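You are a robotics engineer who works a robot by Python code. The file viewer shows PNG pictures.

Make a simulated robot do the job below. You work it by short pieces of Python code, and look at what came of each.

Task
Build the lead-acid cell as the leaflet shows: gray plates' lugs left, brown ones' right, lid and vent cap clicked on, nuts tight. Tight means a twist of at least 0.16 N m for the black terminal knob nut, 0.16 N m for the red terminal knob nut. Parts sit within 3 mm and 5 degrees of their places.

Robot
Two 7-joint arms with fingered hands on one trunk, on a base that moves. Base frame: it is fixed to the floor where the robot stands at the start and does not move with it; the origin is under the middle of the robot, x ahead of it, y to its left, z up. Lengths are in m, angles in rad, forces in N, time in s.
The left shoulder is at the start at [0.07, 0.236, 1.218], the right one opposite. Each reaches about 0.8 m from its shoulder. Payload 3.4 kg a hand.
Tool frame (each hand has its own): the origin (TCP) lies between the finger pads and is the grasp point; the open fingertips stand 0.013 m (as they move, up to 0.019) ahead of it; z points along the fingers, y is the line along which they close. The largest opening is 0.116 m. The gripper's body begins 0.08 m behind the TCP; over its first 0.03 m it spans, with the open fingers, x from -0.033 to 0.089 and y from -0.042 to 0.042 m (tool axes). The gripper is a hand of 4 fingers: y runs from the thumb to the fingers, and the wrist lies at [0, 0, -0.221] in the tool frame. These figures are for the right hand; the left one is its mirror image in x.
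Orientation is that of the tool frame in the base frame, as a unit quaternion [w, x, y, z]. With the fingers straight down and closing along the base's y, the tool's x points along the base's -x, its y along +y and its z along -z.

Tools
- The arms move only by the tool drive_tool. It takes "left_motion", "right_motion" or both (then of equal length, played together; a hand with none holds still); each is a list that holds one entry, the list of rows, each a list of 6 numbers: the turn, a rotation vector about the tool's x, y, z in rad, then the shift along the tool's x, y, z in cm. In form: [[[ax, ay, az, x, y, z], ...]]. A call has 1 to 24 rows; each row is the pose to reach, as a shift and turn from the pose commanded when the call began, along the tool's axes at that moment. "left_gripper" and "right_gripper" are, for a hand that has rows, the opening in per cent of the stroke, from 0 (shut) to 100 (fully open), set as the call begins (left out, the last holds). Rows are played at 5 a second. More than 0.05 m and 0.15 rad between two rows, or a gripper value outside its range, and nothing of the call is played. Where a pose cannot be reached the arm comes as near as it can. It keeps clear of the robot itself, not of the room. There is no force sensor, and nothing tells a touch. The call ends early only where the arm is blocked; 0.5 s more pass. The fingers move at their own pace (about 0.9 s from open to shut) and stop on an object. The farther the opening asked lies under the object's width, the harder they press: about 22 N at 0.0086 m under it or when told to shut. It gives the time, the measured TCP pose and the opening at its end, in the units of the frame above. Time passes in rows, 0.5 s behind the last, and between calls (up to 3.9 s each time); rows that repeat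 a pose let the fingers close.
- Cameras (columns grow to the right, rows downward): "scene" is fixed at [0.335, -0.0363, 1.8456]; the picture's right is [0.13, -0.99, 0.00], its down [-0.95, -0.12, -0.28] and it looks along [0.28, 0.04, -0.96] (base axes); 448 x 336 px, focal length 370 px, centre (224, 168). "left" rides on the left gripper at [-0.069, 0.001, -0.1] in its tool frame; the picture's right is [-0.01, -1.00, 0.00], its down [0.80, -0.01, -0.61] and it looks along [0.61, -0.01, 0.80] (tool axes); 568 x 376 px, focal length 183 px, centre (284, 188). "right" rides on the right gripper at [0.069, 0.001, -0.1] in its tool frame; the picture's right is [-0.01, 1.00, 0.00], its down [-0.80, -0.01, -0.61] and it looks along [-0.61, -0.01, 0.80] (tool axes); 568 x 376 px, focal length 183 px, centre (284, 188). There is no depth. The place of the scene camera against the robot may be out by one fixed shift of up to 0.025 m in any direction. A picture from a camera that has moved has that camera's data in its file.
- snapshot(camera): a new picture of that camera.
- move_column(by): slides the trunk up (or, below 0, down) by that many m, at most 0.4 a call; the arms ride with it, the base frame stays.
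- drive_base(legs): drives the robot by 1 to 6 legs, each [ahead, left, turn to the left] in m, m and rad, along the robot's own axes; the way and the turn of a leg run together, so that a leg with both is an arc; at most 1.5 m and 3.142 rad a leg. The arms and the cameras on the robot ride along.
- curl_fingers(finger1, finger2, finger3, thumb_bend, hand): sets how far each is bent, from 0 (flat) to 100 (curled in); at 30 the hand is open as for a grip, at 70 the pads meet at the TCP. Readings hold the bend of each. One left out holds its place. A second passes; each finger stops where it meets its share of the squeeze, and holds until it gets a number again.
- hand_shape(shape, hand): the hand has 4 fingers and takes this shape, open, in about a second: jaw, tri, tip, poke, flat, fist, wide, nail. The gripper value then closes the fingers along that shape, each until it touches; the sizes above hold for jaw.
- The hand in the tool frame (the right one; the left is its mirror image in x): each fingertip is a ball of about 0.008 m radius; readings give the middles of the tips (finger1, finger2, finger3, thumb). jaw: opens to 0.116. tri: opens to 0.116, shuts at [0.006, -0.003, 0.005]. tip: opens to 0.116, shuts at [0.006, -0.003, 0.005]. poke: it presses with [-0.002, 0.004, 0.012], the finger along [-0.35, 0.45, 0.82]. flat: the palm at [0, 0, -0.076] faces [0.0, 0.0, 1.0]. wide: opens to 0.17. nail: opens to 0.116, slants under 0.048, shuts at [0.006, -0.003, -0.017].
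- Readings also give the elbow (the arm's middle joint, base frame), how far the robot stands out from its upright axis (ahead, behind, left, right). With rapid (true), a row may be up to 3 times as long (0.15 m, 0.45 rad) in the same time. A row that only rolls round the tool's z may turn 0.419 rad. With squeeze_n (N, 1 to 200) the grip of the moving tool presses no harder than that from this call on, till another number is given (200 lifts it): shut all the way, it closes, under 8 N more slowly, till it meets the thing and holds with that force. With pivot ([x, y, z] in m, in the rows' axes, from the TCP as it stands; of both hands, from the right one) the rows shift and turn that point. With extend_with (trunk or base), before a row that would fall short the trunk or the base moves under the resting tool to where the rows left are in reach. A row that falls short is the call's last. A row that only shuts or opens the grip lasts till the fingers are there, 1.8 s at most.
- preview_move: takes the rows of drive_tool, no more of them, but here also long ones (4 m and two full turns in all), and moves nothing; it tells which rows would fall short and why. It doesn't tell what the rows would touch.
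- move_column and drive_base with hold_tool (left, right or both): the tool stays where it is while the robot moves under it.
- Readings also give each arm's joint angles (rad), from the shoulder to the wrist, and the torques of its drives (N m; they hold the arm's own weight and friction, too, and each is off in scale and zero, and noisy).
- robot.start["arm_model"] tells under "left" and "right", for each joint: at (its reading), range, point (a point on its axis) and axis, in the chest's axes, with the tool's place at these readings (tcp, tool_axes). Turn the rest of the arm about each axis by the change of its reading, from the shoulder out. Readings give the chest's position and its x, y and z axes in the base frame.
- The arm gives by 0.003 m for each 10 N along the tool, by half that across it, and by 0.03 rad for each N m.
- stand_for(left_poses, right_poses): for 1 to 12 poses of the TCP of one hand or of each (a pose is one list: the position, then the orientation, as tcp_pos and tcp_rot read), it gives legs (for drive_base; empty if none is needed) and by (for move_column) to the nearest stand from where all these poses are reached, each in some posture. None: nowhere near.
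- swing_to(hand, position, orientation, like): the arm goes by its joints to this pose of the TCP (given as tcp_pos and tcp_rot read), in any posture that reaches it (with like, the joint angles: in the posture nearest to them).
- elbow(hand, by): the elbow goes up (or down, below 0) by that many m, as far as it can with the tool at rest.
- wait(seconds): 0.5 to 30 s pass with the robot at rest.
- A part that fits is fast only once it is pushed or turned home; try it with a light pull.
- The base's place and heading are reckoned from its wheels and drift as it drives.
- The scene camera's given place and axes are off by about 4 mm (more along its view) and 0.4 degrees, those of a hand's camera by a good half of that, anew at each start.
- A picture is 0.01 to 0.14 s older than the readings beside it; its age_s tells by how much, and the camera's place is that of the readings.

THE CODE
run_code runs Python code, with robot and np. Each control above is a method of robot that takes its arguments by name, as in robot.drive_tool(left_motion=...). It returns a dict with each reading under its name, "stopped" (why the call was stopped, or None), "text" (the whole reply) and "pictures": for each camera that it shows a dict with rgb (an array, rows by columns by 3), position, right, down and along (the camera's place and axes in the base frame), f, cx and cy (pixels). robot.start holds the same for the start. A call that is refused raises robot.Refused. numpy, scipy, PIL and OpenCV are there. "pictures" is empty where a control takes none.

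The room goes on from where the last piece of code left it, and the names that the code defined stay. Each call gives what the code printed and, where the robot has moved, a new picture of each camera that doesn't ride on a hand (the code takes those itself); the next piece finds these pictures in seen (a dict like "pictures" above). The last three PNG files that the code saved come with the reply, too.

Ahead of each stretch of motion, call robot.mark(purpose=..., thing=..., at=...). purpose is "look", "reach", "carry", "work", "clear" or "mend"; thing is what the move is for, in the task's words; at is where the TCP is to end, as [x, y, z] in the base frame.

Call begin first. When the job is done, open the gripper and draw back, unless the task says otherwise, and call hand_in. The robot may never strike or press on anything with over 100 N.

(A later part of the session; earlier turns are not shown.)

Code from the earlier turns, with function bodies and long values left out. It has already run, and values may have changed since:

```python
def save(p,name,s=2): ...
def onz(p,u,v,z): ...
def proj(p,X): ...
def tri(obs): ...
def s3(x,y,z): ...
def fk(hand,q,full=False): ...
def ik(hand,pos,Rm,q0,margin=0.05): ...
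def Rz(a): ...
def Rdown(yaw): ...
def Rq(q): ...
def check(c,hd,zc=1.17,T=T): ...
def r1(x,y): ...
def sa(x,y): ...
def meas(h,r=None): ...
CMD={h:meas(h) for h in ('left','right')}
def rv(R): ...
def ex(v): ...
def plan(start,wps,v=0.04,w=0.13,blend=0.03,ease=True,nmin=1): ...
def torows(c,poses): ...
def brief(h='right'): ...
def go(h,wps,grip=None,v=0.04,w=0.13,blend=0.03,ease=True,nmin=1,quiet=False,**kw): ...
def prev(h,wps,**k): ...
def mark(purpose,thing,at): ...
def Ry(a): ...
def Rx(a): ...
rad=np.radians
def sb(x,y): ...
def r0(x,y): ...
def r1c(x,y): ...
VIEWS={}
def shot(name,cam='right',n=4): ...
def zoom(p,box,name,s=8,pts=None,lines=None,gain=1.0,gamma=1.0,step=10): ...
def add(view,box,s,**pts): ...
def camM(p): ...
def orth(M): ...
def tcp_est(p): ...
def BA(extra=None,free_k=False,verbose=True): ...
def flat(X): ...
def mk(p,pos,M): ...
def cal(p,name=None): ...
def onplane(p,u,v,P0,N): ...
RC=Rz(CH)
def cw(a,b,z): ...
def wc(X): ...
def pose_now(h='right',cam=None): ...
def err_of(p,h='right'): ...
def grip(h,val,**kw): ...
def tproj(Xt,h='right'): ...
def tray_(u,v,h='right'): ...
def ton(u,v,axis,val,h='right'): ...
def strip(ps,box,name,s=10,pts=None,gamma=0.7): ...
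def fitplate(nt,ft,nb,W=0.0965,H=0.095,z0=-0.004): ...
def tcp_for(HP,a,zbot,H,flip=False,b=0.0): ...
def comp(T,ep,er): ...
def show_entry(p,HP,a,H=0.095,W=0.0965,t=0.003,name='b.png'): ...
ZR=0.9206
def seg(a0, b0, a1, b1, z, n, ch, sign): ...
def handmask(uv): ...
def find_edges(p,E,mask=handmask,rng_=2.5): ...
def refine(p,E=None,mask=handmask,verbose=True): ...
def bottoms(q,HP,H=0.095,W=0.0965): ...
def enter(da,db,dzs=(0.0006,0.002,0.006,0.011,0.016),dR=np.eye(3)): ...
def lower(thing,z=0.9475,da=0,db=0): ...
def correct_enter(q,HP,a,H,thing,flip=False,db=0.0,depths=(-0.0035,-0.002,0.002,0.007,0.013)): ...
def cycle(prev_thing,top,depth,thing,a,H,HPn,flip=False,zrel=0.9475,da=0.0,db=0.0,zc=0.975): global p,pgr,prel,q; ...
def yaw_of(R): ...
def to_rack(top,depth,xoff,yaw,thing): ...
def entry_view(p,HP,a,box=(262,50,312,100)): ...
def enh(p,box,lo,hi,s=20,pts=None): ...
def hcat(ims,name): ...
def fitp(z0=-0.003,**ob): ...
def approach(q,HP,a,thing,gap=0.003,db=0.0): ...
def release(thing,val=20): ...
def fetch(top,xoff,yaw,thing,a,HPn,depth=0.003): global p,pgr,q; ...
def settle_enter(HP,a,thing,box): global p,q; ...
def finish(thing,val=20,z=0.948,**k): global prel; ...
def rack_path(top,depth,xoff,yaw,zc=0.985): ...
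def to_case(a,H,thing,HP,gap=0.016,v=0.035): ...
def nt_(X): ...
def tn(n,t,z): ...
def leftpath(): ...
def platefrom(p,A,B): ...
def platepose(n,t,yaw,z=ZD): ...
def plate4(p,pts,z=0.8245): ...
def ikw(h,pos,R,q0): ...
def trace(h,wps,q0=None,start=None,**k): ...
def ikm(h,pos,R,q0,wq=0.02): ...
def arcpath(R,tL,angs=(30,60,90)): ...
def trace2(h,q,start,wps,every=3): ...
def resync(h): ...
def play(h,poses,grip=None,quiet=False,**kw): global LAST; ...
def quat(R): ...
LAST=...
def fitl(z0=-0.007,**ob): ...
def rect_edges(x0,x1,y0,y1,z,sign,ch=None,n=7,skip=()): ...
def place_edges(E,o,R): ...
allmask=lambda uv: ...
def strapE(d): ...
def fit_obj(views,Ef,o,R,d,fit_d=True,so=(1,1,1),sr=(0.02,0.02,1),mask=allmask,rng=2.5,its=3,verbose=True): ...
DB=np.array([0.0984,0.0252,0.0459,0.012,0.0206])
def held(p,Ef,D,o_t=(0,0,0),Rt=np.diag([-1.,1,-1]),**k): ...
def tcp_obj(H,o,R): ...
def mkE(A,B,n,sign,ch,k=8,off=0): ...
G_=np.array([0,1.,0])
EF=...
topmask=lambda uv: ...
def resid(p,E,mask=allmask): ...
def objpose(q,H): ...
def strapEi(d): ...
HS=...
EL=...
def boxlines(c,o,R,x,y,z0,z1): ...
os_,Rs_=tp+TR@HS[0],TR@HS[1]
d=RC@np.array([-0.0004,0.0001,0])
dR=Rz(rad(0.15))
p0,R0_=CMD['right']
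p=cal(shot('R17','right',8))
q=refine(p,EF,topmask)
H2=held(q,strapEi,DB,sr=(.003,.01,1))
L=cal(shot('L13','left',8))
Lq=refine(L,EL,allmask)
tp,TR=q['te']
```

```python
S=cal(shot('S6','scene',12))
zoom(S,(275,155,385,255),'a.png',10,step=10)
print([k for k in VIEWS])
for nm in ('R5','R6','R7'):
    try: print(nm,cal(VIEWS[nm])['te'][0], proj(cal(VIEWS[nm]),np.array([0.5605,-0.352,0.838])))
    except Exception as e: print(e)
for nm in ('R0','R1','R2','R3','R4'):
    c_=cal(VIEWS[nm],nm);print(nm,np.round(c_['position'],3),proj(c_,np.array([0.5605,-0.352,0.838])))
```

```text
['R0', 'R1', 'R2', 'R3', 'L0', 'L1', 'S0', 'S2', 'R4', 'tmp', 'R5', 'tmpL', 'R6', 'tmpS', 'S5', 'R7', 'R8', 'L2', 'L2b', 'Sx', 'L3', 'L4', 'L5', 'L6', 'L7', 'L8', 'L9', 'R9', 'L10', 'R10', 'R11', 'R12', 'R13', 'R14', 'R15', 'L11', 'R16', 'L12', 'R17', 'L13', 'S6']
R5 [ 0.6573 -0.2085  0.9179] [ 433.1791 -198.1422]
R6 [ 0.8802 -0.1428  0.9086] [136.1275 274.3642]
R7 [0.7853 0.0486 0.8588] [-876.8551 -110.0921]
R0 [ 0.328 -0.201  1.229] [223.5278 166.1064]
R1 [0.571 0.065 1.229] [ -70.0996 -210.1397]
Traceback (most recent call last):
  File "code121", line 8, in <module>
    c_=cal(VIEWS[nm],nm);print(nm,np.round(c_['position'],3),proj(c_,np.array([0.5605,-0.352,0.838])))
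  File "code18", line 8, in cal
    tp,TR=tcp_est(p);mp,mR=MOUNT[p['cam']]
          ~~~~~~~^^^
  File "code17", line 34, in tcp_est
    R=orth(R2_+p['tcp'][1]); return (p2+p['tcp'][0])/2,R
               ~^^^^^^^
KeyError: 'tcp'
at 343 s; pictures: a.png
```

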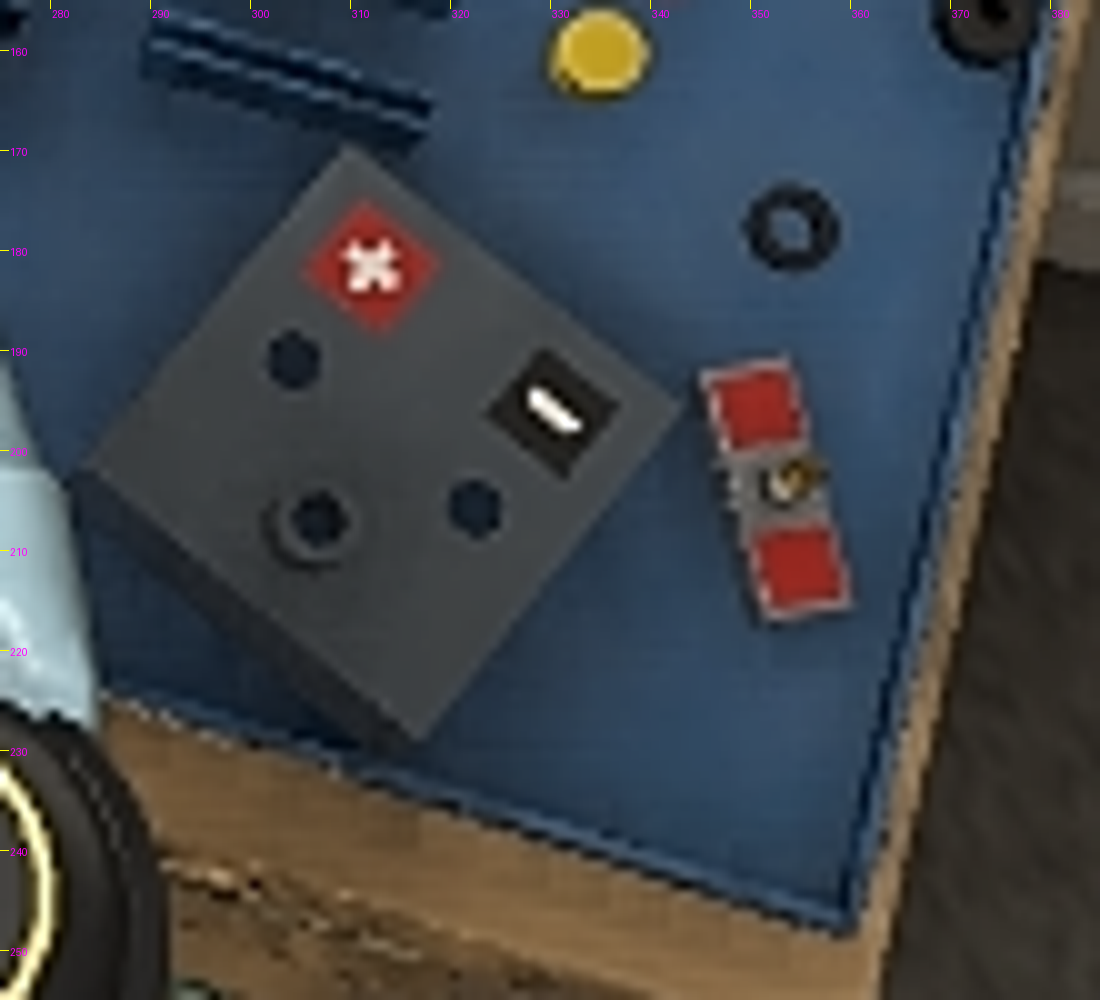

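```python
LC=np.array([onz(S,u,v,0.872) for u,v in [(309.8,169.3),(343.6,195.2),(316.9,228.8),(283.3,201.4)]])
print(LC,[np.linalg.norm(LC[i]-LC[i-1]) for i in range(4)],LC.mean(0))
RS4=np.array([onz(S,u,v,0.8405) for u,v in [(345,192.2),(353.8,190.7),(360.2,215.3),(351.4,217.2)]]);rc_=RS4.mean(0);d=RS4[0]+RS4[1]-RS4[2]-RS4[3];ry=np.arctan2(d[1],d[0])
print(rc_,np.degrees(ry),np.linalg.norm(d)/2)
print('lid corners in strap frame',np.round((LC-rc_)@Rz(ry)*1e3,1))
print('rim',np.round((np.array([onz(S,u,v,0.835) for u,v in [(371,190),(367.3,210),(363.4,230)]])-rc_)@Rz(ry)*1e3,1))
print('washer',np.round((onz(S,354.2,177.6,0.83)-rc_)@Rz(ry)*1e3,1))
```

```text
[[ 0.6308 -0.2214  0.872 ]
 [ 0.5719 -0.3158  0.872 ]
 [ 0.4733 -0.2517  0.872 ]
 [ 0.5327 -0.1587  0.872 ]] [np.float64(0.11640438937199185), np.float64(0.11121540326389318), np.float64(0.1176939336526017), np.float64(0.11037343610377574)] [ 0.5522 -0.2369  0.872 ]
[ 0.5598 -0.3509  0.8405] 16.988758495187785 0.06929790247268088
lid corners in strap frame [[105.7 103.1  31.5]
 [ 21.9  30.   31.5]
 [-53.7 120.2  31.5]
 [ 30.3 191.7  31.5]]
rim [[ 30.3 -62.4  -5.5]
 [-22.4 -37.6  -5.5]
 [-73.3 -12.9  -5.5]]
washer [ 73.  -27.4 -10.5]
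at 343 s; pictures: none, as the robot has not moved
```

```python
p0,R0_=CMD['right']
mark('clear','black strap',p0+[0,0,0.05])
play('right',[(p0+[0,0,0.002],R0_),(p0+[0,0,0.003],R0_),(p0+[0,0,0.008],R0_),(p0+[0,0,0.03],R0_),(p0+[0,0,0.052],R0_)],grip=34)
p=cal(shot('R18','right',8));q=refine(p,EF,topmask);save(p,'a.png',2)
o,R_,_=fit_obj([q],strapEi,cw(0,.03,.9545),RC,DB,fit_d=False,sr=(.003,.01,1));print(wc(o))
L=cal(shot('L14','left',8));zoom(L,(235,25,335,150),'b.png',8,gamma=0.7)
RY=ry+np.pi/2
hov=np.r_[rc_[:2],0.93]+Rdown(RY)@[-0.006,0,0]
wps=[(np.array([0.69,0.10,1.0]),Rdown(rad(40))),(np.array([0.64,-0.22,0.96]),Rdown(rad(90))),(hov,Rdown(RY))]
prev('right',wps)
sh_=np.array([0.363,-0.085,1.217]);print(min(np.linalg.norm(x[0]+[0,0,.221]-sh_) for x in plan(CMD['right'],wps)))
```

```text
right t 344.6 pos [0.6987 0.2994 1.0005] err mm [ 0.9  2.3 -2. ] rot err deg [-0.36  0.22 -0.1 ] gap 0.039 q [1.372, 0.26, -1.236, 1.22, -1.85, 1.766, 2.735] chestz 1.218 stopped None
refine n 66 dx mm [ 1.12 -0.22 -0.18] deg [0.12 0.14 0.07] rms px 0.48
n 49 o [0.6985 0.298  0.9539] rot [ 0.   -0.41  0.24] dims [98.4 25.2 45.9 12.  20.6] rms 0.11
[0.0003 0.0296 0.9539]
19 every row is in reach
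right fingertips at the last pose, as now bent (base frame): [[0.535, -0.371, 0.927], [0.524, -0.335, 0.926], [0.578, -0.319, 0.926], [0.589, -0.354, 0.926]]
0.29565062325976554
at 345 s; pictures: scene, a.png, b.png
```

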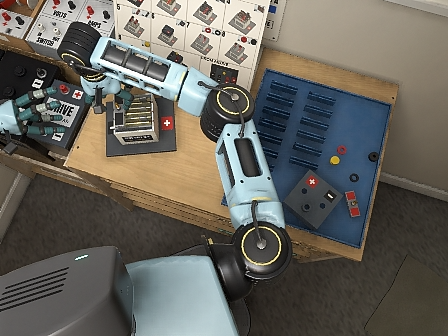

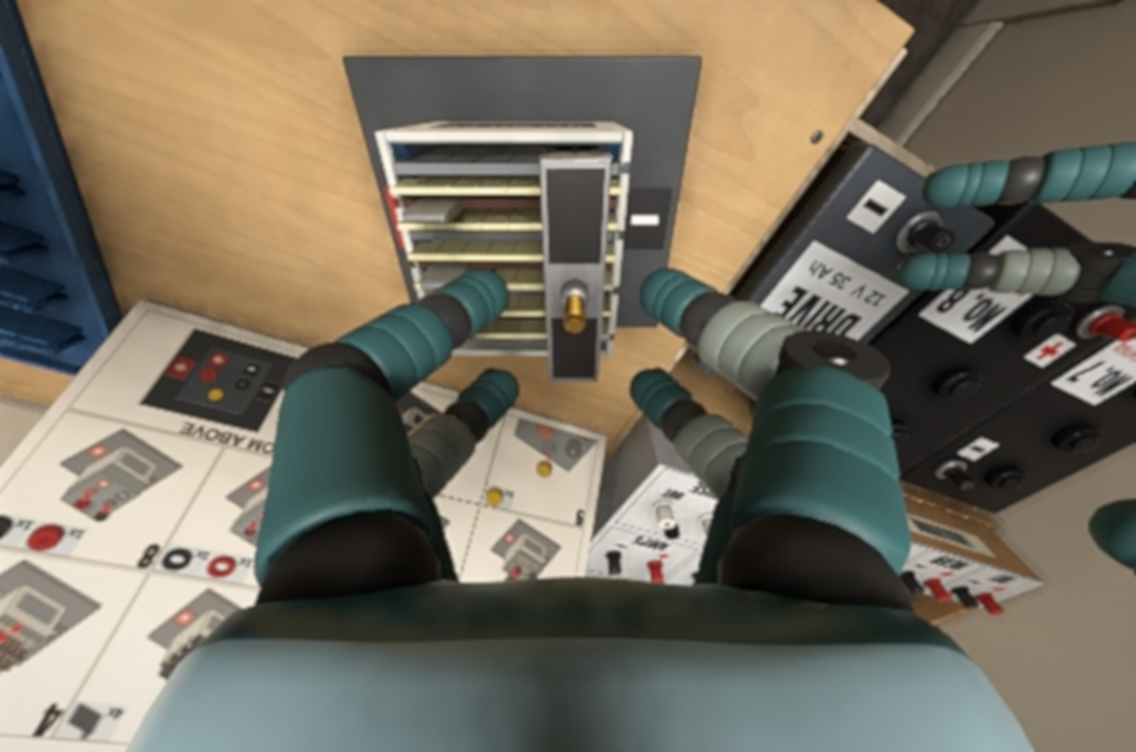

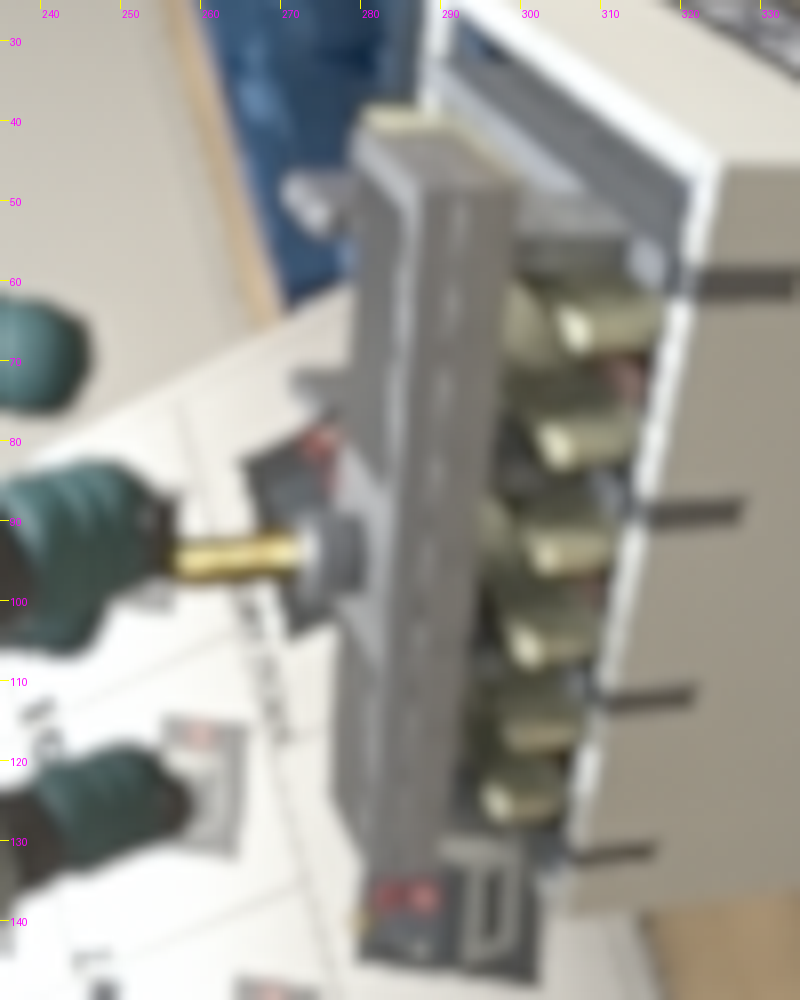

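```python
c=CMD['right']
wps=[(c[0]+RC@[0,-0.02,0.02],c[1]),(np.array([0.69,0.10,1.005]),Rdown(rad(40))),(np.array([0.64,-0.22,0.965]),Rdown(rad(90))),(hov,Rdown(RY))]
mark('reach','red strap',np.r_[hov[:2],0.84])
ok=go('right',wps,v=0.042,blend=0.025,grip=60)
if ok:
    LAST=robot.hand_shape(shape='tip',hand='right');print(LAST['right_fingertips'],LAST['right_finger_gap'])
p=cal(shot('R19','right',8));save(p,'a.png',2);print(p['te'],err_of(p))
S=cal(shot('S7','scene',8));zoom(S,(275,130,415,270),'b.png',6,step=10)
```

```text
right t 349.0 pos [ 0.5575 -0.3475  0.9326] err mm [-0.5 -2.3  2.6] rot err deg [ 0.    0.   -0.16] gap 0.0695 q [1.148, 2.52, -1.71, 2.136, -1.471, 1.063, -0.222] chestz 1.2189 stopped None
[[0.0186, 0.0654, 0.0049], [-0.0192, 0.065, 0.005], [-0.0187, -0.0648, 0.0053], [0.0171, -0.0648, 0.0058]] 0.1154
(array([ 0.558 , -0.3471,  0.9321]), array([[ 0.289 , -0.9573, -0.    ],
       [-0.9573, -0.289 ,  0.0006],
       [-0.0006, -0.0002, -1.    ]])) (array([-0.    , -0.0019,  0.0021]), array([ 0.0006,  0.    , -0.0033]))
at 350 s; pictures: scene, a.png, b.png
```

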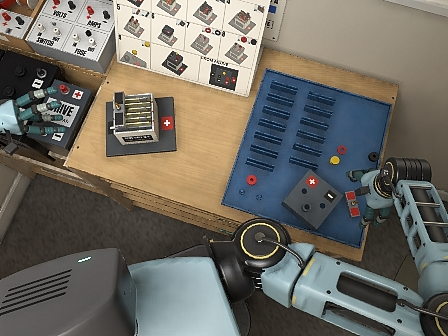

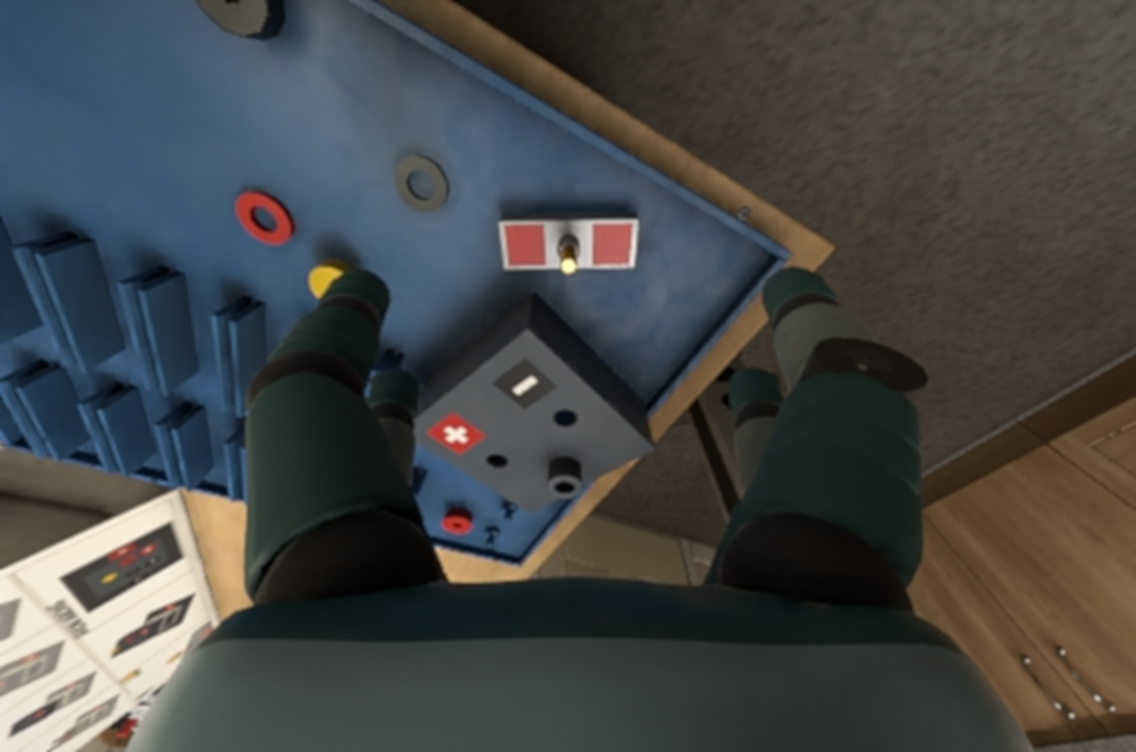

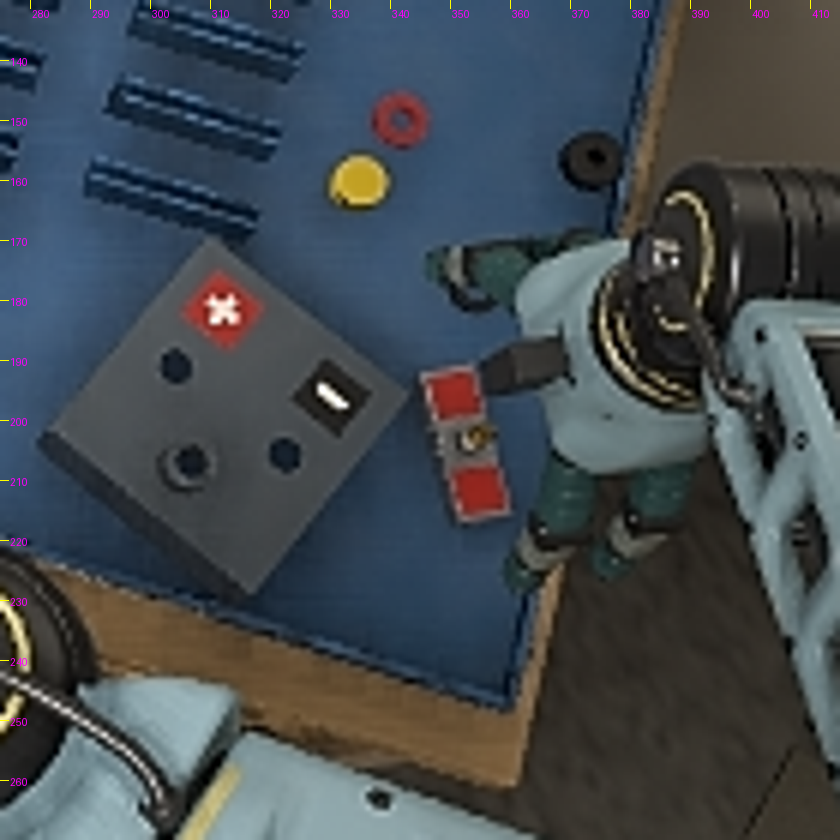

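```python
zoom(p,(243,100,327,142),'b.png',12,step=5)
def strapR(d):
    L,W,l1,l0,w=d;E={}
    ch=np.array([0,.5,.5])
    for nm,ee in (('n',rect_edges(-l1,-l0,-w/2,w/2,0,1,ch)),('f',rect_edges(l0,l1,-w/2,w/2,0,1,ch)),('o',rect_edges(-L/2,L/2,-W/2,W/2,0,-1,np.array([1.,0,0])))):
        E.update({nm+k:e for k,e in ee.items()})
    return E
DR=np.array([0.0704,0.0252,0.0319,0.012,0.0206])
o,R_,_=fit_obj([p],strapR,np.r_[rc_[:2],0.8405],Rz(ry),DR,so=(1,1,1e-5),sr=(1e-4,1e-4,1),rng=3.5)
print(np.degrees(np.arctan2(R_[1,0],R_[0,0])))
oR,RR_=o,R_
RY=np.arctan2(R_[1,0],R_[0,0])+np.pi/2
ep,er=err_of(p)
T=comp((np.r_[o[:2],0.89]+Rdown(RY)@[-0.012,0,0],Rdown(RY)),ep*[1,1,0],er*0.5)
prev('right',[T,(T[0]-[0,0,0.05],T[1])])
```

```text
n 84 o [ 0.562  -0.3518  0.8405] rot [0.   0.   0.13] dims [69.84 25.07 31.94 12.28 20.08] rms 0.25
17.1187440777564
5 every row is in reach
right fingertips at the last pose, as now bent (base frame): [[0.499, -0.376, 0.836], [0.489, -0.339, 0.836], [0.613, -0.301, 0.836], [0.624, -0.337, 0.836]]
at 350 s; pictures: scene, b.png
```

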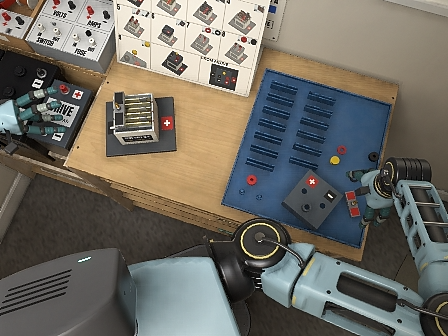

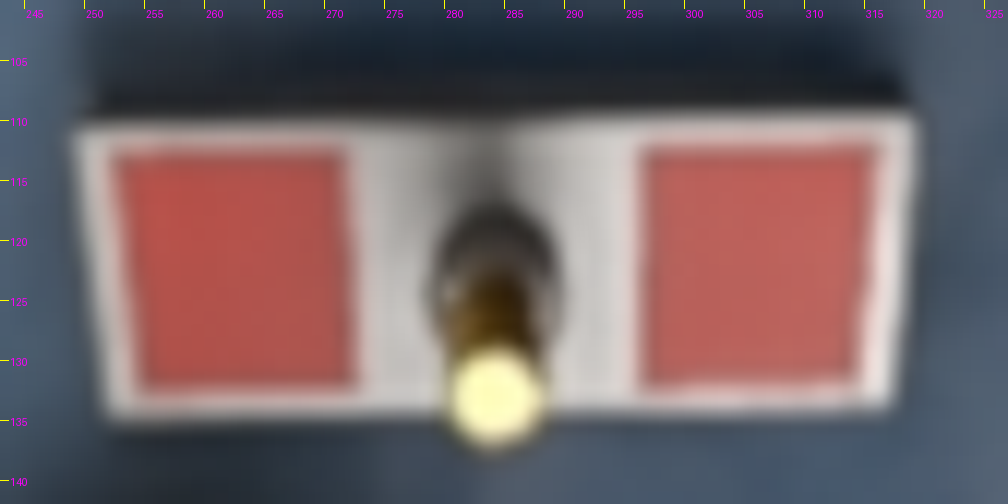

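```python
mark('reach','red strap',np.r_[T[0][:2],0.84])
go('right',[T],v=0.015,grip=71)
p=cal(shot('R20','right',8));save(p,'a.png',2);print(p['te'],err_of(p),p['tips'])
```

```text
right t 352.3 pos [ 0.5572 -0.3375  0.8897] err mm [-1.3  0.9 -0.3] rot err deg [ 0.02  0.   -0.38] gap 0.0804 q [1.162, 2.433, -1.836, 2.119, -1.569, 0.956, -0.147] chestz 1.2185 stopped None
(array([ 0.5579, -0.3372,  0.89  ]), array([[ 0.2896, -0.9571, -0.0001],
       [-0.9571, -0.2896,  0.0007],
       [-0.0007, -0.0001, -1.    ]])) (array([-0.0006,  0.0011,  0.    ]), array([ 0.001 ,  0.0001, -0.0066])) [[ 0.0194  0.049   0.0047]
 [-0.0193  0.051   0.0043]
 [-0.0186 -0.0485  0.0043]
 [ 0.0177 -0.0487  0.0044]]
at 352 s; pictures: scene, a.png
```

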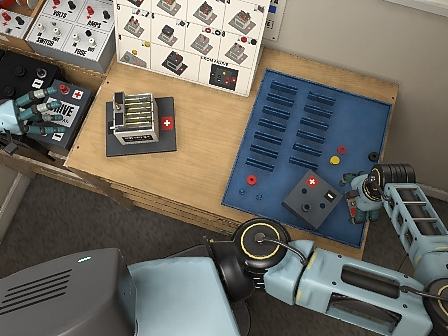

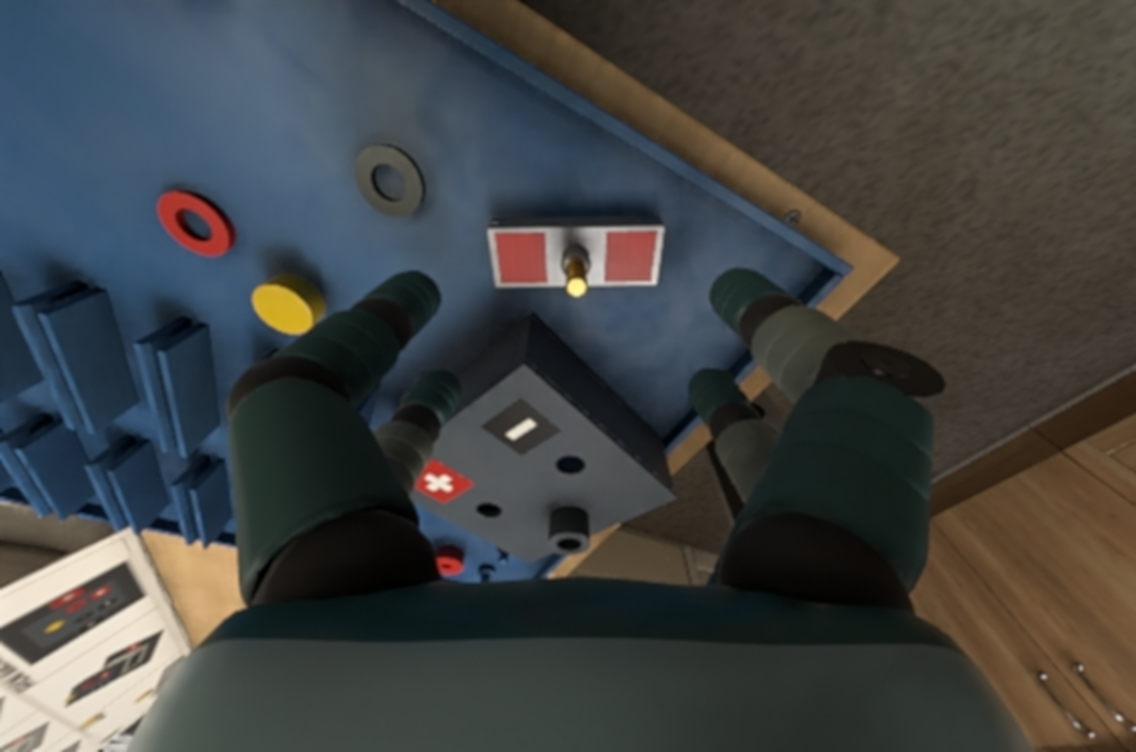

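```python
o,R_,DR2=fit_obj([p,cal(VIEWS['R19'])],strapR,oR,RR_,DR,so=(1,1,0.001),sr=(1e-4,1e-4,1),rng=3.5)
o,R_,DR2=fit_obj([p],strapR,np.r_[o[:2],0.8405],R_,DR,so=(1,1,1e-5),sr=(1e-4,1e-4,1),rng=3.5)
oR,RR_=o,R_;RY=np.arctan2(R_[1,0],R_[0,0])+np.pi/2
print({k:v for k,v in LAST.items() if 'bend' in k})
mark('reach','red strap',np.r_[oR[:2],0.84])
LAST=robot.curl_fingers(finger2=28,finger3=28,hand='right');print(LAST['right_fingertips'],{k:v for k,v in LAST.items() if 'bend' in k})
ep,er=err_of(p)
Tg=comp((np.r_[oR[:2],0.8412]+Rdown(RY)@[-0.0187,0,0],Rdown(RY)),ep,er*0.7)
print(Tg[0]-CMD['right'][0])
```

```text
n 167 o [ 0.5623 -0.3533  0.8476] rot [0.   0.   0.11] dims [66.6  23.61 30.56 11.7  19.43] rms 0.46
n 83 o [ 0.5614 -0.3507  0.8405] rot [-0.   -0.    0.02] dims [69.57 24.63 31.98 12.23 20.44] rms 0.09
{'left_bend': [30.0, 30.0, 30.0, 30.0], 'right_bend': [42.0, 41.0, 42.0, 43.0]}
[[0.0194, 0.049, 0.0047], [-0.0192, 0.0618, 0.0052], [-0.019, -0.0599, 0.0057], [0.0177, -0.0487, 0.0044]] {'left_bend': [30.0, 30.0, 30.0, 30.0], 'right_bend': [42.0, 33.0, 34.0, 43.0]}
[-0.0021  0.0044 -0.0488]
at 354 s; pictures: scene
```

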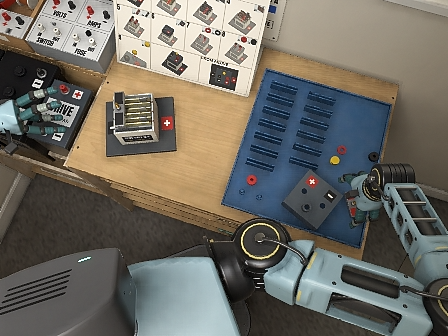

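```python
go('right',[(Tg[0]+[0,0,0.03],Tg[1]),(Tg[0],Tg[1],0.009)],v=0.014,blend=0.008)
p=cal(shot('R21','right',8));save(p,'a.png',2);print(p['te'],err_of(p),p['tips'])
RtR=Rdown(np.pi/2).T@np.eye(3)
HR=held(p,strapR,DR,o_t=(0.0187,0,0),Rt=RtR,sr=(.01,.01,1),rng=3.5)
```

```text
right t 355.4 pos [ 0.5547 -0.3349  0.8425] err mm [-1.7 -0.9  1.3] rot err deg [ 0.11  0.1  -0.26] gap 0.0826 q [1.176, 2.33, -1.976, 2.059, -1.648, 0.834, -0.096] chestz 1.2163 stopped None
(array([ 0.5552, -0.3346,  0.8423]), array([[ 0.2965, -0.955 , -0.002 ],
       [-0.955 , -0.2965,  0.0013],
       [-0.0019,  0.0015, -1.    ]])) (array([-0.0012, -0.0006,  0.0012]), array([ 0.002 ,  0.0021, -0.0046])) [[ 0.0181  0.0491  0.004 ]
 [-0.0189  0.0681  0.0039]
 [-0.0186 -0.0679  0.0044]
 [ 0.0177 -0.0487  0.0044]]
held at mm [17.13 -0.96  2.  ] rot [0.04 0.09 0.12]
at 355 s; pictures: scene, a.png
```

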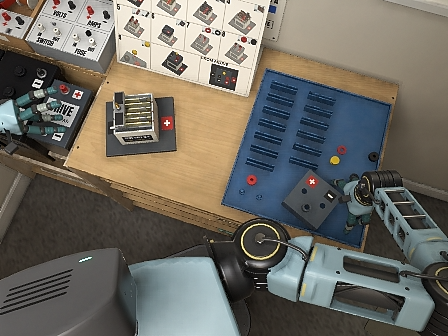

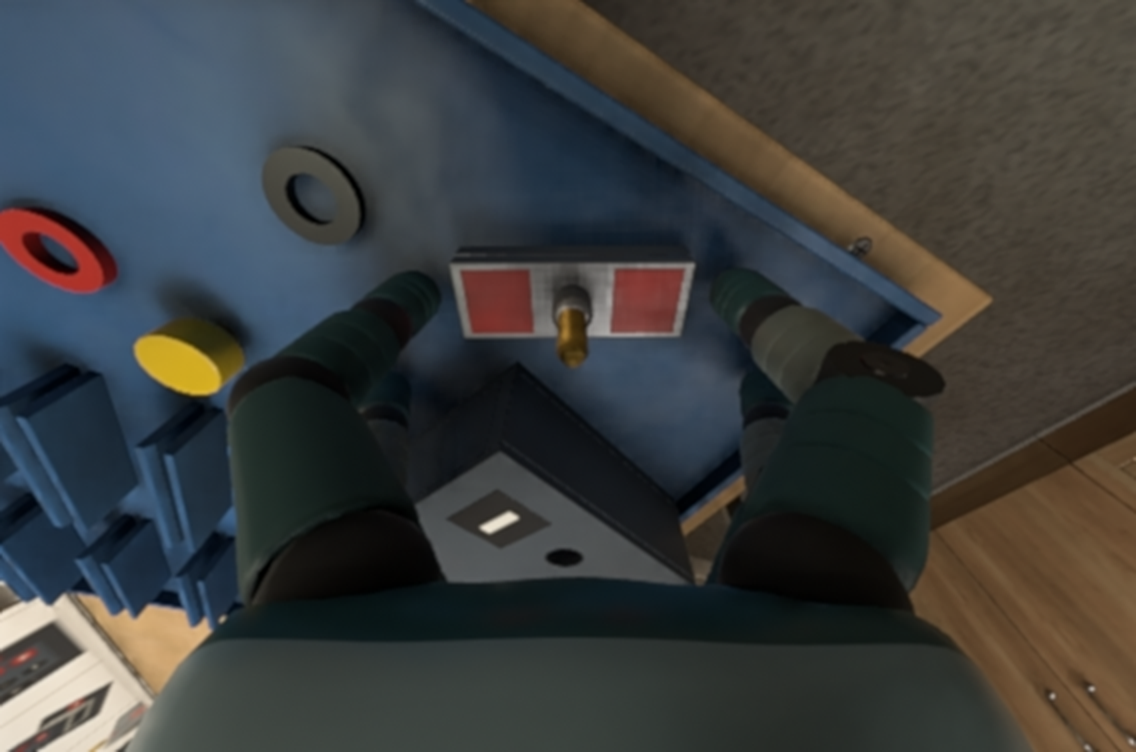

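```python
c=CMD['right'];Tg=(c[0]+c[1]@[-0.001,-0.0011,0.0022],c[1])
play('right',[Tg])
mark('work','grip red strap',Tg[0])
LAST=robot.curl_fingers(finger1=70,thumb_bend=70,hand='right');print(LAST['right_fingertips'],LAST['right_bend'])
p=cal(shot('R22','right',8));HR=held(p,strapR,DR,o_t=(0.018,0,0),Rt=RtR,sr=(.02,.02,1),rng=3.5)
save(p,'a.png',1.5)
```

```text
right t 356.2 pos [ 0.5549 -0.334   0.8398] err mm [-2.3 -1.3  0.8] rot err deg [ 0.02  0.16 -0.26] gap 0.0826 q [1.176, 2.32, -1.983, 2.058, -1.656, 0.826, -0.086] chestz 1.2163 stopped None
[[0.0183, 0.0475, 0.0057], [-0.0189, 0.0681, 0.0039], [-0.0186, -0.0679, 0.0044], [0.0176, -0.0344, 0.0081]] [43.0, 28.0, 28.0, 58.0]
held at mm [20.4  -0.5  -1.99] rot [-4.5   0.94  0.31]
at 357 s; pictures: scene, a.png
```

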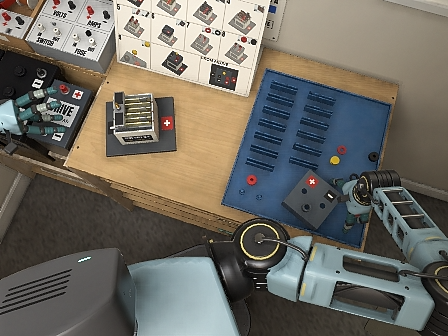

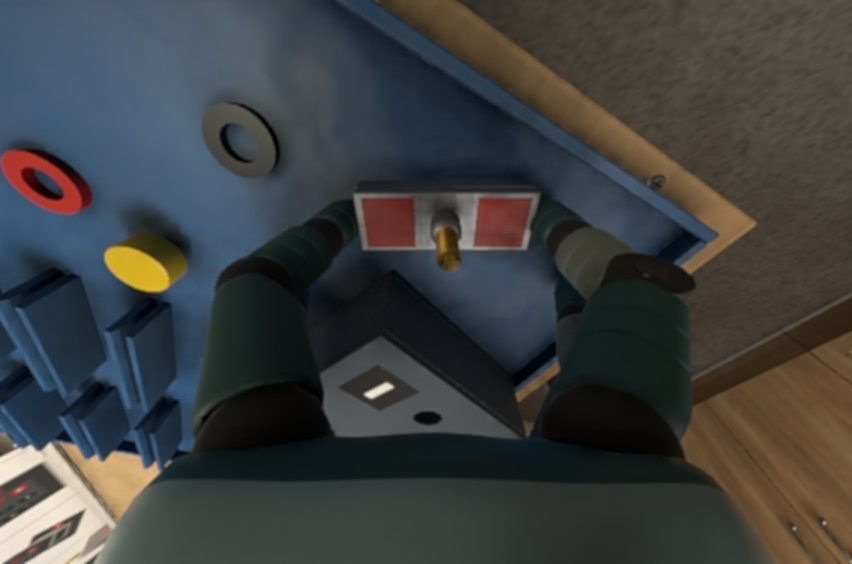

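```python
p=cal(shot('R22','right',8));print(p['tips'])
HR=held(p,strapR,DR,o_t=(0.018,0.0065,-0.001),Rt=RtR,sr=(.03,.03,1),rng=3.5)
tp,TR=p['te'];E=place_edges(strapR(DR),tp+TR@HR[0],TR@HR[1])
zoom(p,(215,105,385,195),'a.png',7,gamma=0.6,pts=np.vstack([proj(p,e['P']) for e in E.values()]));print(p['te'][0],LAST['text'])
```

```text
[[ 0.0183  0.0475  0.0057]
 [-0.0189  0.0681  0.0039]
 [-0.0186 -0.0679  0.0044]
 [ 0.0176 -0.0344  0.0081]]
held at mm [18.88  5.58  1.34] rot [-0.2  -0.04 -0.28]
[ 0.5571 -0.3322  0.843 ] time_s: 357.1
left_tcp_pos: [0.6506, 0.4314, 0.996]
left_tcp_rot: [0.571, 0.786, 0.191, 0.14]
left_finger_gap: 0.1157
left_shape: jaw
left_bend: [30.0, 30.0, 30.0, 30.0]
left_fingertips: [[-0.0184, 0.066, 0.0049], [0.0192, 0.0668, 0.0051], [0.0192, -0.0661, 0.0049], [-0.0193, -0.0657, 0.0051]]
left_joint angles: [0.909, 0.522, -0.808, 1.038, 2.142, -1.321, -1.48]
left_joint torques: [12.57, 1.74, 4.46, 2.99, 0.85, 0.07, 0.05]
left_elbow: [0.2587, 0.5299, 1.0813]
right_tcp_pos: [0.5563, -0.3331, 0.8425]
right_tcp_rot: [-0.002, 0.806, -0.592, 0.003]
right_finger_gap: 0.0666
right_shape: fingers
right_bend: [43.0, 28.0, 28.0, 58.0]
right_fingertips: [[0.0183, 0.0475, 0.0057], [-0.0189, 0.0681, 0.0039], [-0.0186, -0.0679, 0.0044], [0.0176, -0.0344, 0.0081]]
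right_joint angles: [1.176, 2.327, -1.979, 2.063, -1.658, 0.822, -0.086]
right_joint torques: [-5.53, 4.4, 2.56, 0.07, 0.0, 0.66, -0.03]
right_elbow: [0.3282, -0.3543, 1.2723]
trunk travel left (down, up): [-0.724, 0.216]
robot x, y, heading: [0.1907, 0.0818, 0.506]
stands out: [0.616, 0.263, 0.427, 0.64]
chest position: [0.1908, 0.0882, 1.2161]
chest axes: [[0.8749, 0.4843, -0.0017], [-0.4843, 0.8749, 0.0003], [0.0016, 0.0006, 1.0]]
at 357 s; pictures: a.png
```

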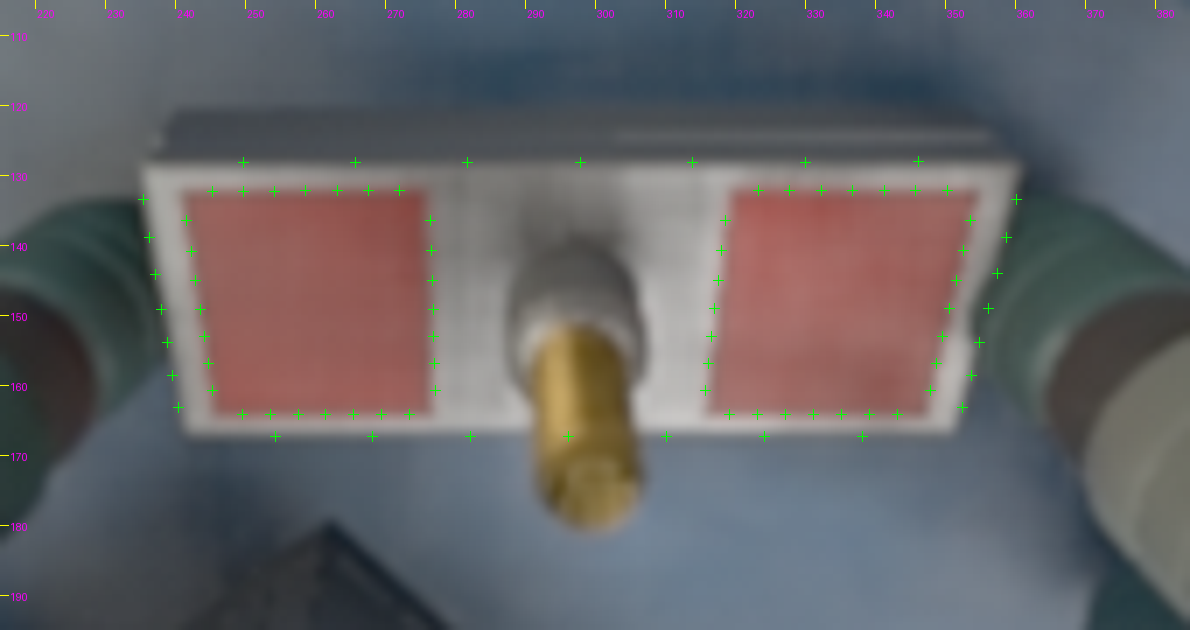

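```python
c=CMD['right']
mark('carry','red strap',cw(0,-0.03,0.955))
go('right',[(c[0]+[0,0,0.028],c[1])],v=0.011)
p=cal(shot('R23','right',8));print(p['tips'],LAST['right_bend'])
HR=held(p,strapR,DR,o_t=HR[0],Rt=RtR,sr=(.03,.03,1),rng=3.5)
tp,TR=p['te'];E=place_edges(strapR(DR),tp+TR@HR[0],TR@HR[1])
zoom(p,(215,105,385,195),'a.png',7,gamma=0.6,pts=np.vstack([proj(p,e['P']) for e in E.values()]))
```

```text
right t 358.6 pos [ 0.5555 -0.3314  0.8685] err mm [-1.7  1.3  1.5] rot err deg [-0.05  0.07 -0.26] gap 0.0405 q [1.145, 2.386, -1.89, 2.11, -1.606, 0.888, -0.112] chestz 1.2163 stopped None
[[ 0.0193  0.0313  0.0067]
 [-0.0189  0.0681  0.0039]
 [-0.0186 -0.0679  0.0044]
 [ 0.018  -0.023   0.008 ]] [53.0, 28.0, 28.0, 63.0]
held at mm [12.2   2.68 16.31] rot [ 5.41 10.76  3.19]
at 359 s; pictures: scene, a.png
```

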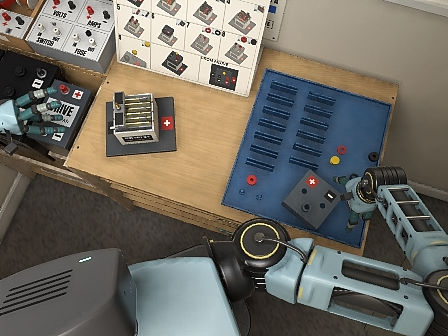

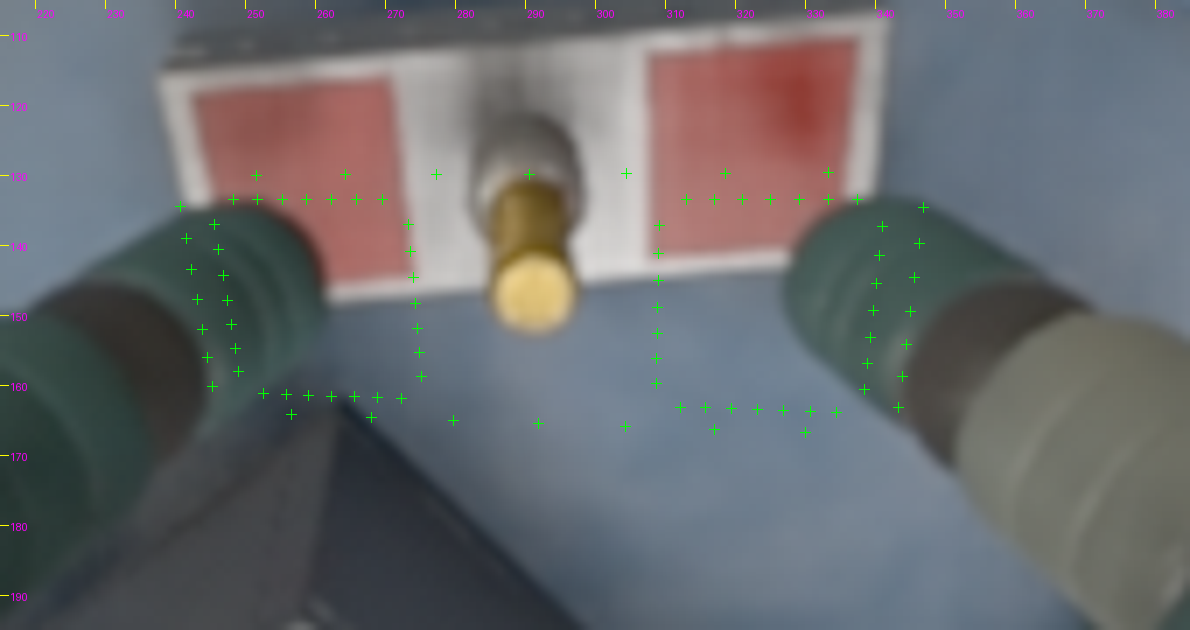

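```python
r_=robot.snapshot(camera='right');print({k:r_[k] for k in r_ if k.startswith('right_') or k=='time_s'})
p=cal(shot('R24','right',8));save(p,'a.png',2)
o,R_,_=fit_obj([p],strapR,np.r_[oR[:2],0.8405]+[-0.004,-0.001,0],Rz(rad(3))@RR_,DR,fit_d=False,so=(1,1,1e-5),sr=(1e-4,1e-4,1),rng=4,mask=lambda uv:uv[...,1]<133)
print(np.degrees(np.arctan2(R_[1,0],R_[0,0])),p['te'][1].T@(o-p['te'][0]))
```

```text
{}
n 46 o [ 0.5606 -0.3522  0.8405] rot [-0.   -0.    1.32] dims [70.4 25.2 31.9 12.  20.6] rms 0.42
21.56043081106465 [0.0212 0.002  0.0284]
at 359 s; pictures: a.png
```

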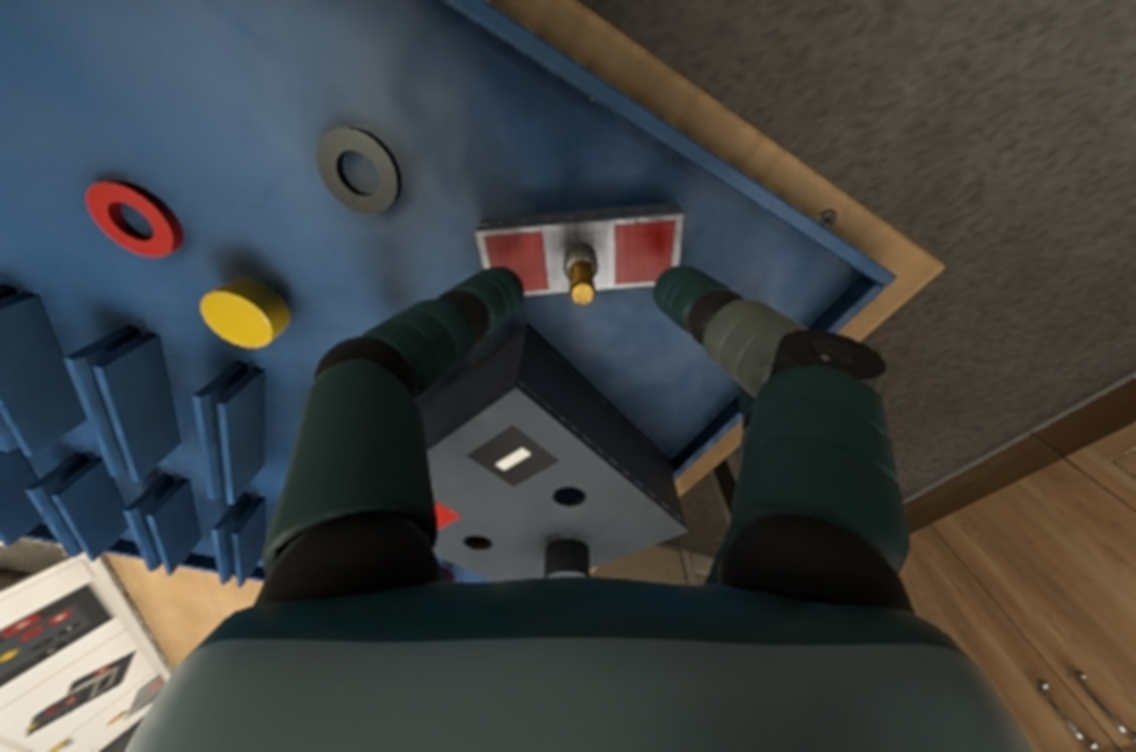

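```python
for nm,pts in (('25mm f1',[(637,293),(680,315),(790,380),(805,560)]),('25mm th',[(517,293),(482,316),(365,385),(350,555)]),('open f1',[(795,292),(808,315),(850,385),(825,560)])):
    print(nm,[np.round(ton(u/2,v/2,0,0.0188)*1e3,1) for u,v in pts])
p=cal(VIEWS['R24'])
print('lid corner',tri([(p,518.5/2,386/2),(cal(VIEWS['R19']),527.5/2,328/2),(cal(VIEWS['R21']),502/2,450/2),(S,343.6,195.2)]))
print('lid corner2',tri([(p,686/2,531/2),(cal(VIEWS['R19']),654/2,448/2),(S,316.9,228.8)]))
print('lid bottom corner',onplane(p,528/2,325/2,np.array([0.5719,-0.3158,0]),np.array([0.29,-0.957,0])))
print('stud top',onz(p,581.5/2,294/2,0.8695),o)
```

```text
25mm f1 [array([18.8, 18.9,  5.1]), array([18.8, 28.7, -9.2]), array([ 18.8,  45. , -38.3]), array([ 18.8,  29.1, -76.2])]
25mm th [array([ 18.8, -17.9,   5.5]), array([ 18.8, -25.8,  -9.4]), array([ 18.8, -44.6, -39.7]), array([ 18.8, -30.4, -75.7])]
open f1 [array([18.8, 67.1,  5.3]), array([18.8, 63.5, -9.5]), array([ 18.8,  56.5, -40.1]), array([ 18.8,  31.7, -76.2])]
lid corner (array([ 0.5719, -0.3159,  0.872 ]), [array([-0.6, -1. ]), array([0.9, 0.8]), array([-0.9,  0. ]), array([0., 0.])])
lid corner2 (array([ 0.4743, -0.2515,  0.8715]), [array([ 0.4, -1.3]), array([0.4, 0.9]), array([-0.1, -0.4])])
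lid bottom corner [ 0.572  -0.3158  0.8318]
stud top [ 0.5609 -0.3521  0.8695] [ 0.5606 -0.3522  0.8405]
at 359 s; pictures: none, as the robot has not moved
```

```python
oR,RR_=o,R_;RY=np.arctan2(R_[1,0],R_[0,0])+np.pi
hov=np.r_[oR[:2],0.893]+Rdown(RY)@[-0.0186,0,0]
c=CMD['right'];y0=yaw_of(c[1])
mid=(np.r_[(c[0][:2]*0.6+hov[:2]*0.4),0.895],Rdown(y0+rad(25)))
prev('right',[mid,(hov,Rdown(RY))])
mark('mend','red strap',np.r_[hov[:2],0.863])
ok=play('right',[(c[0]+[0,0,0.008],c[1]),(c[0]+[0,0,0.022],Rz(rad(3))@c[1]),(mid[0],Rdown(y0+rad(10))),(mid[0],Rdown(y0+rad(17)))],grip=80)
print(LAST['right_shape'],LAST['right_fingertips'])
if ok: go('right',[(hov,Rdown(RY))],grip=18,w=0.14)
p=cal(shot('R25','right',8));save(p,'a.png',2);print(p['te'],err_of(p),p['tips'])
```

```text
15 every row is in reach
right fingertips at the last pose, as now bent (base frame): [[0.571, -0.382, 0.887], [0.549, -0.429, 0.89], [0.499, -0.302, 0.89], [0.55, -0.331, 0.887]]
right t 359.9 pos [ 0.55   -0.3442  0.8954] err mm [-1.6 -1.   0.4] rot err deg [ 0.01  0.26 -0.05] gap 0.0934 q [1.15, 2.473, -1.819, 2.126, -1.541, 0.969, -0.492] chestz 1.2164 stopped None
tip [[0.0183, 0.0542, 0.0048], [-0.0191, 0.0542, 0.0054], [-0.0192, -0.0546, 0.005], [0.0176, -0.054, 0.0055]]
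right t 362.8 pos [ 0.5428 -0.3589  0.8938] err mm [-0.5  0.1  0.8] rot err deg [-0.29  0.29 -0.11] gap 0.0198 q [1.107, 2.48, -1.831, 2.091, -1.501, 0.923, -1.902] chestz 1.2164 stopped None
(array([ 0.5433, -0.358 ,  0.8937]), array([[ 0.9304,  0.3666, -0.0055],
       [ 0.3665, -0.9304, -0.0048],
       [-0.0069,  0.0024, -1.    ]])) (array([0.    , 0.001 , 0.0007]), array([-0.0048,  0.0055, -0.001 ])) [[ 0.0189  0.0173  0.0045]
 [-0.019   0.0173  0.0041]
 [-0.0189 -0.0199  0.0037]
 [ 0.0175 -0.0175  0.0054]]
at 363 s; pictures: scene, a.png
```

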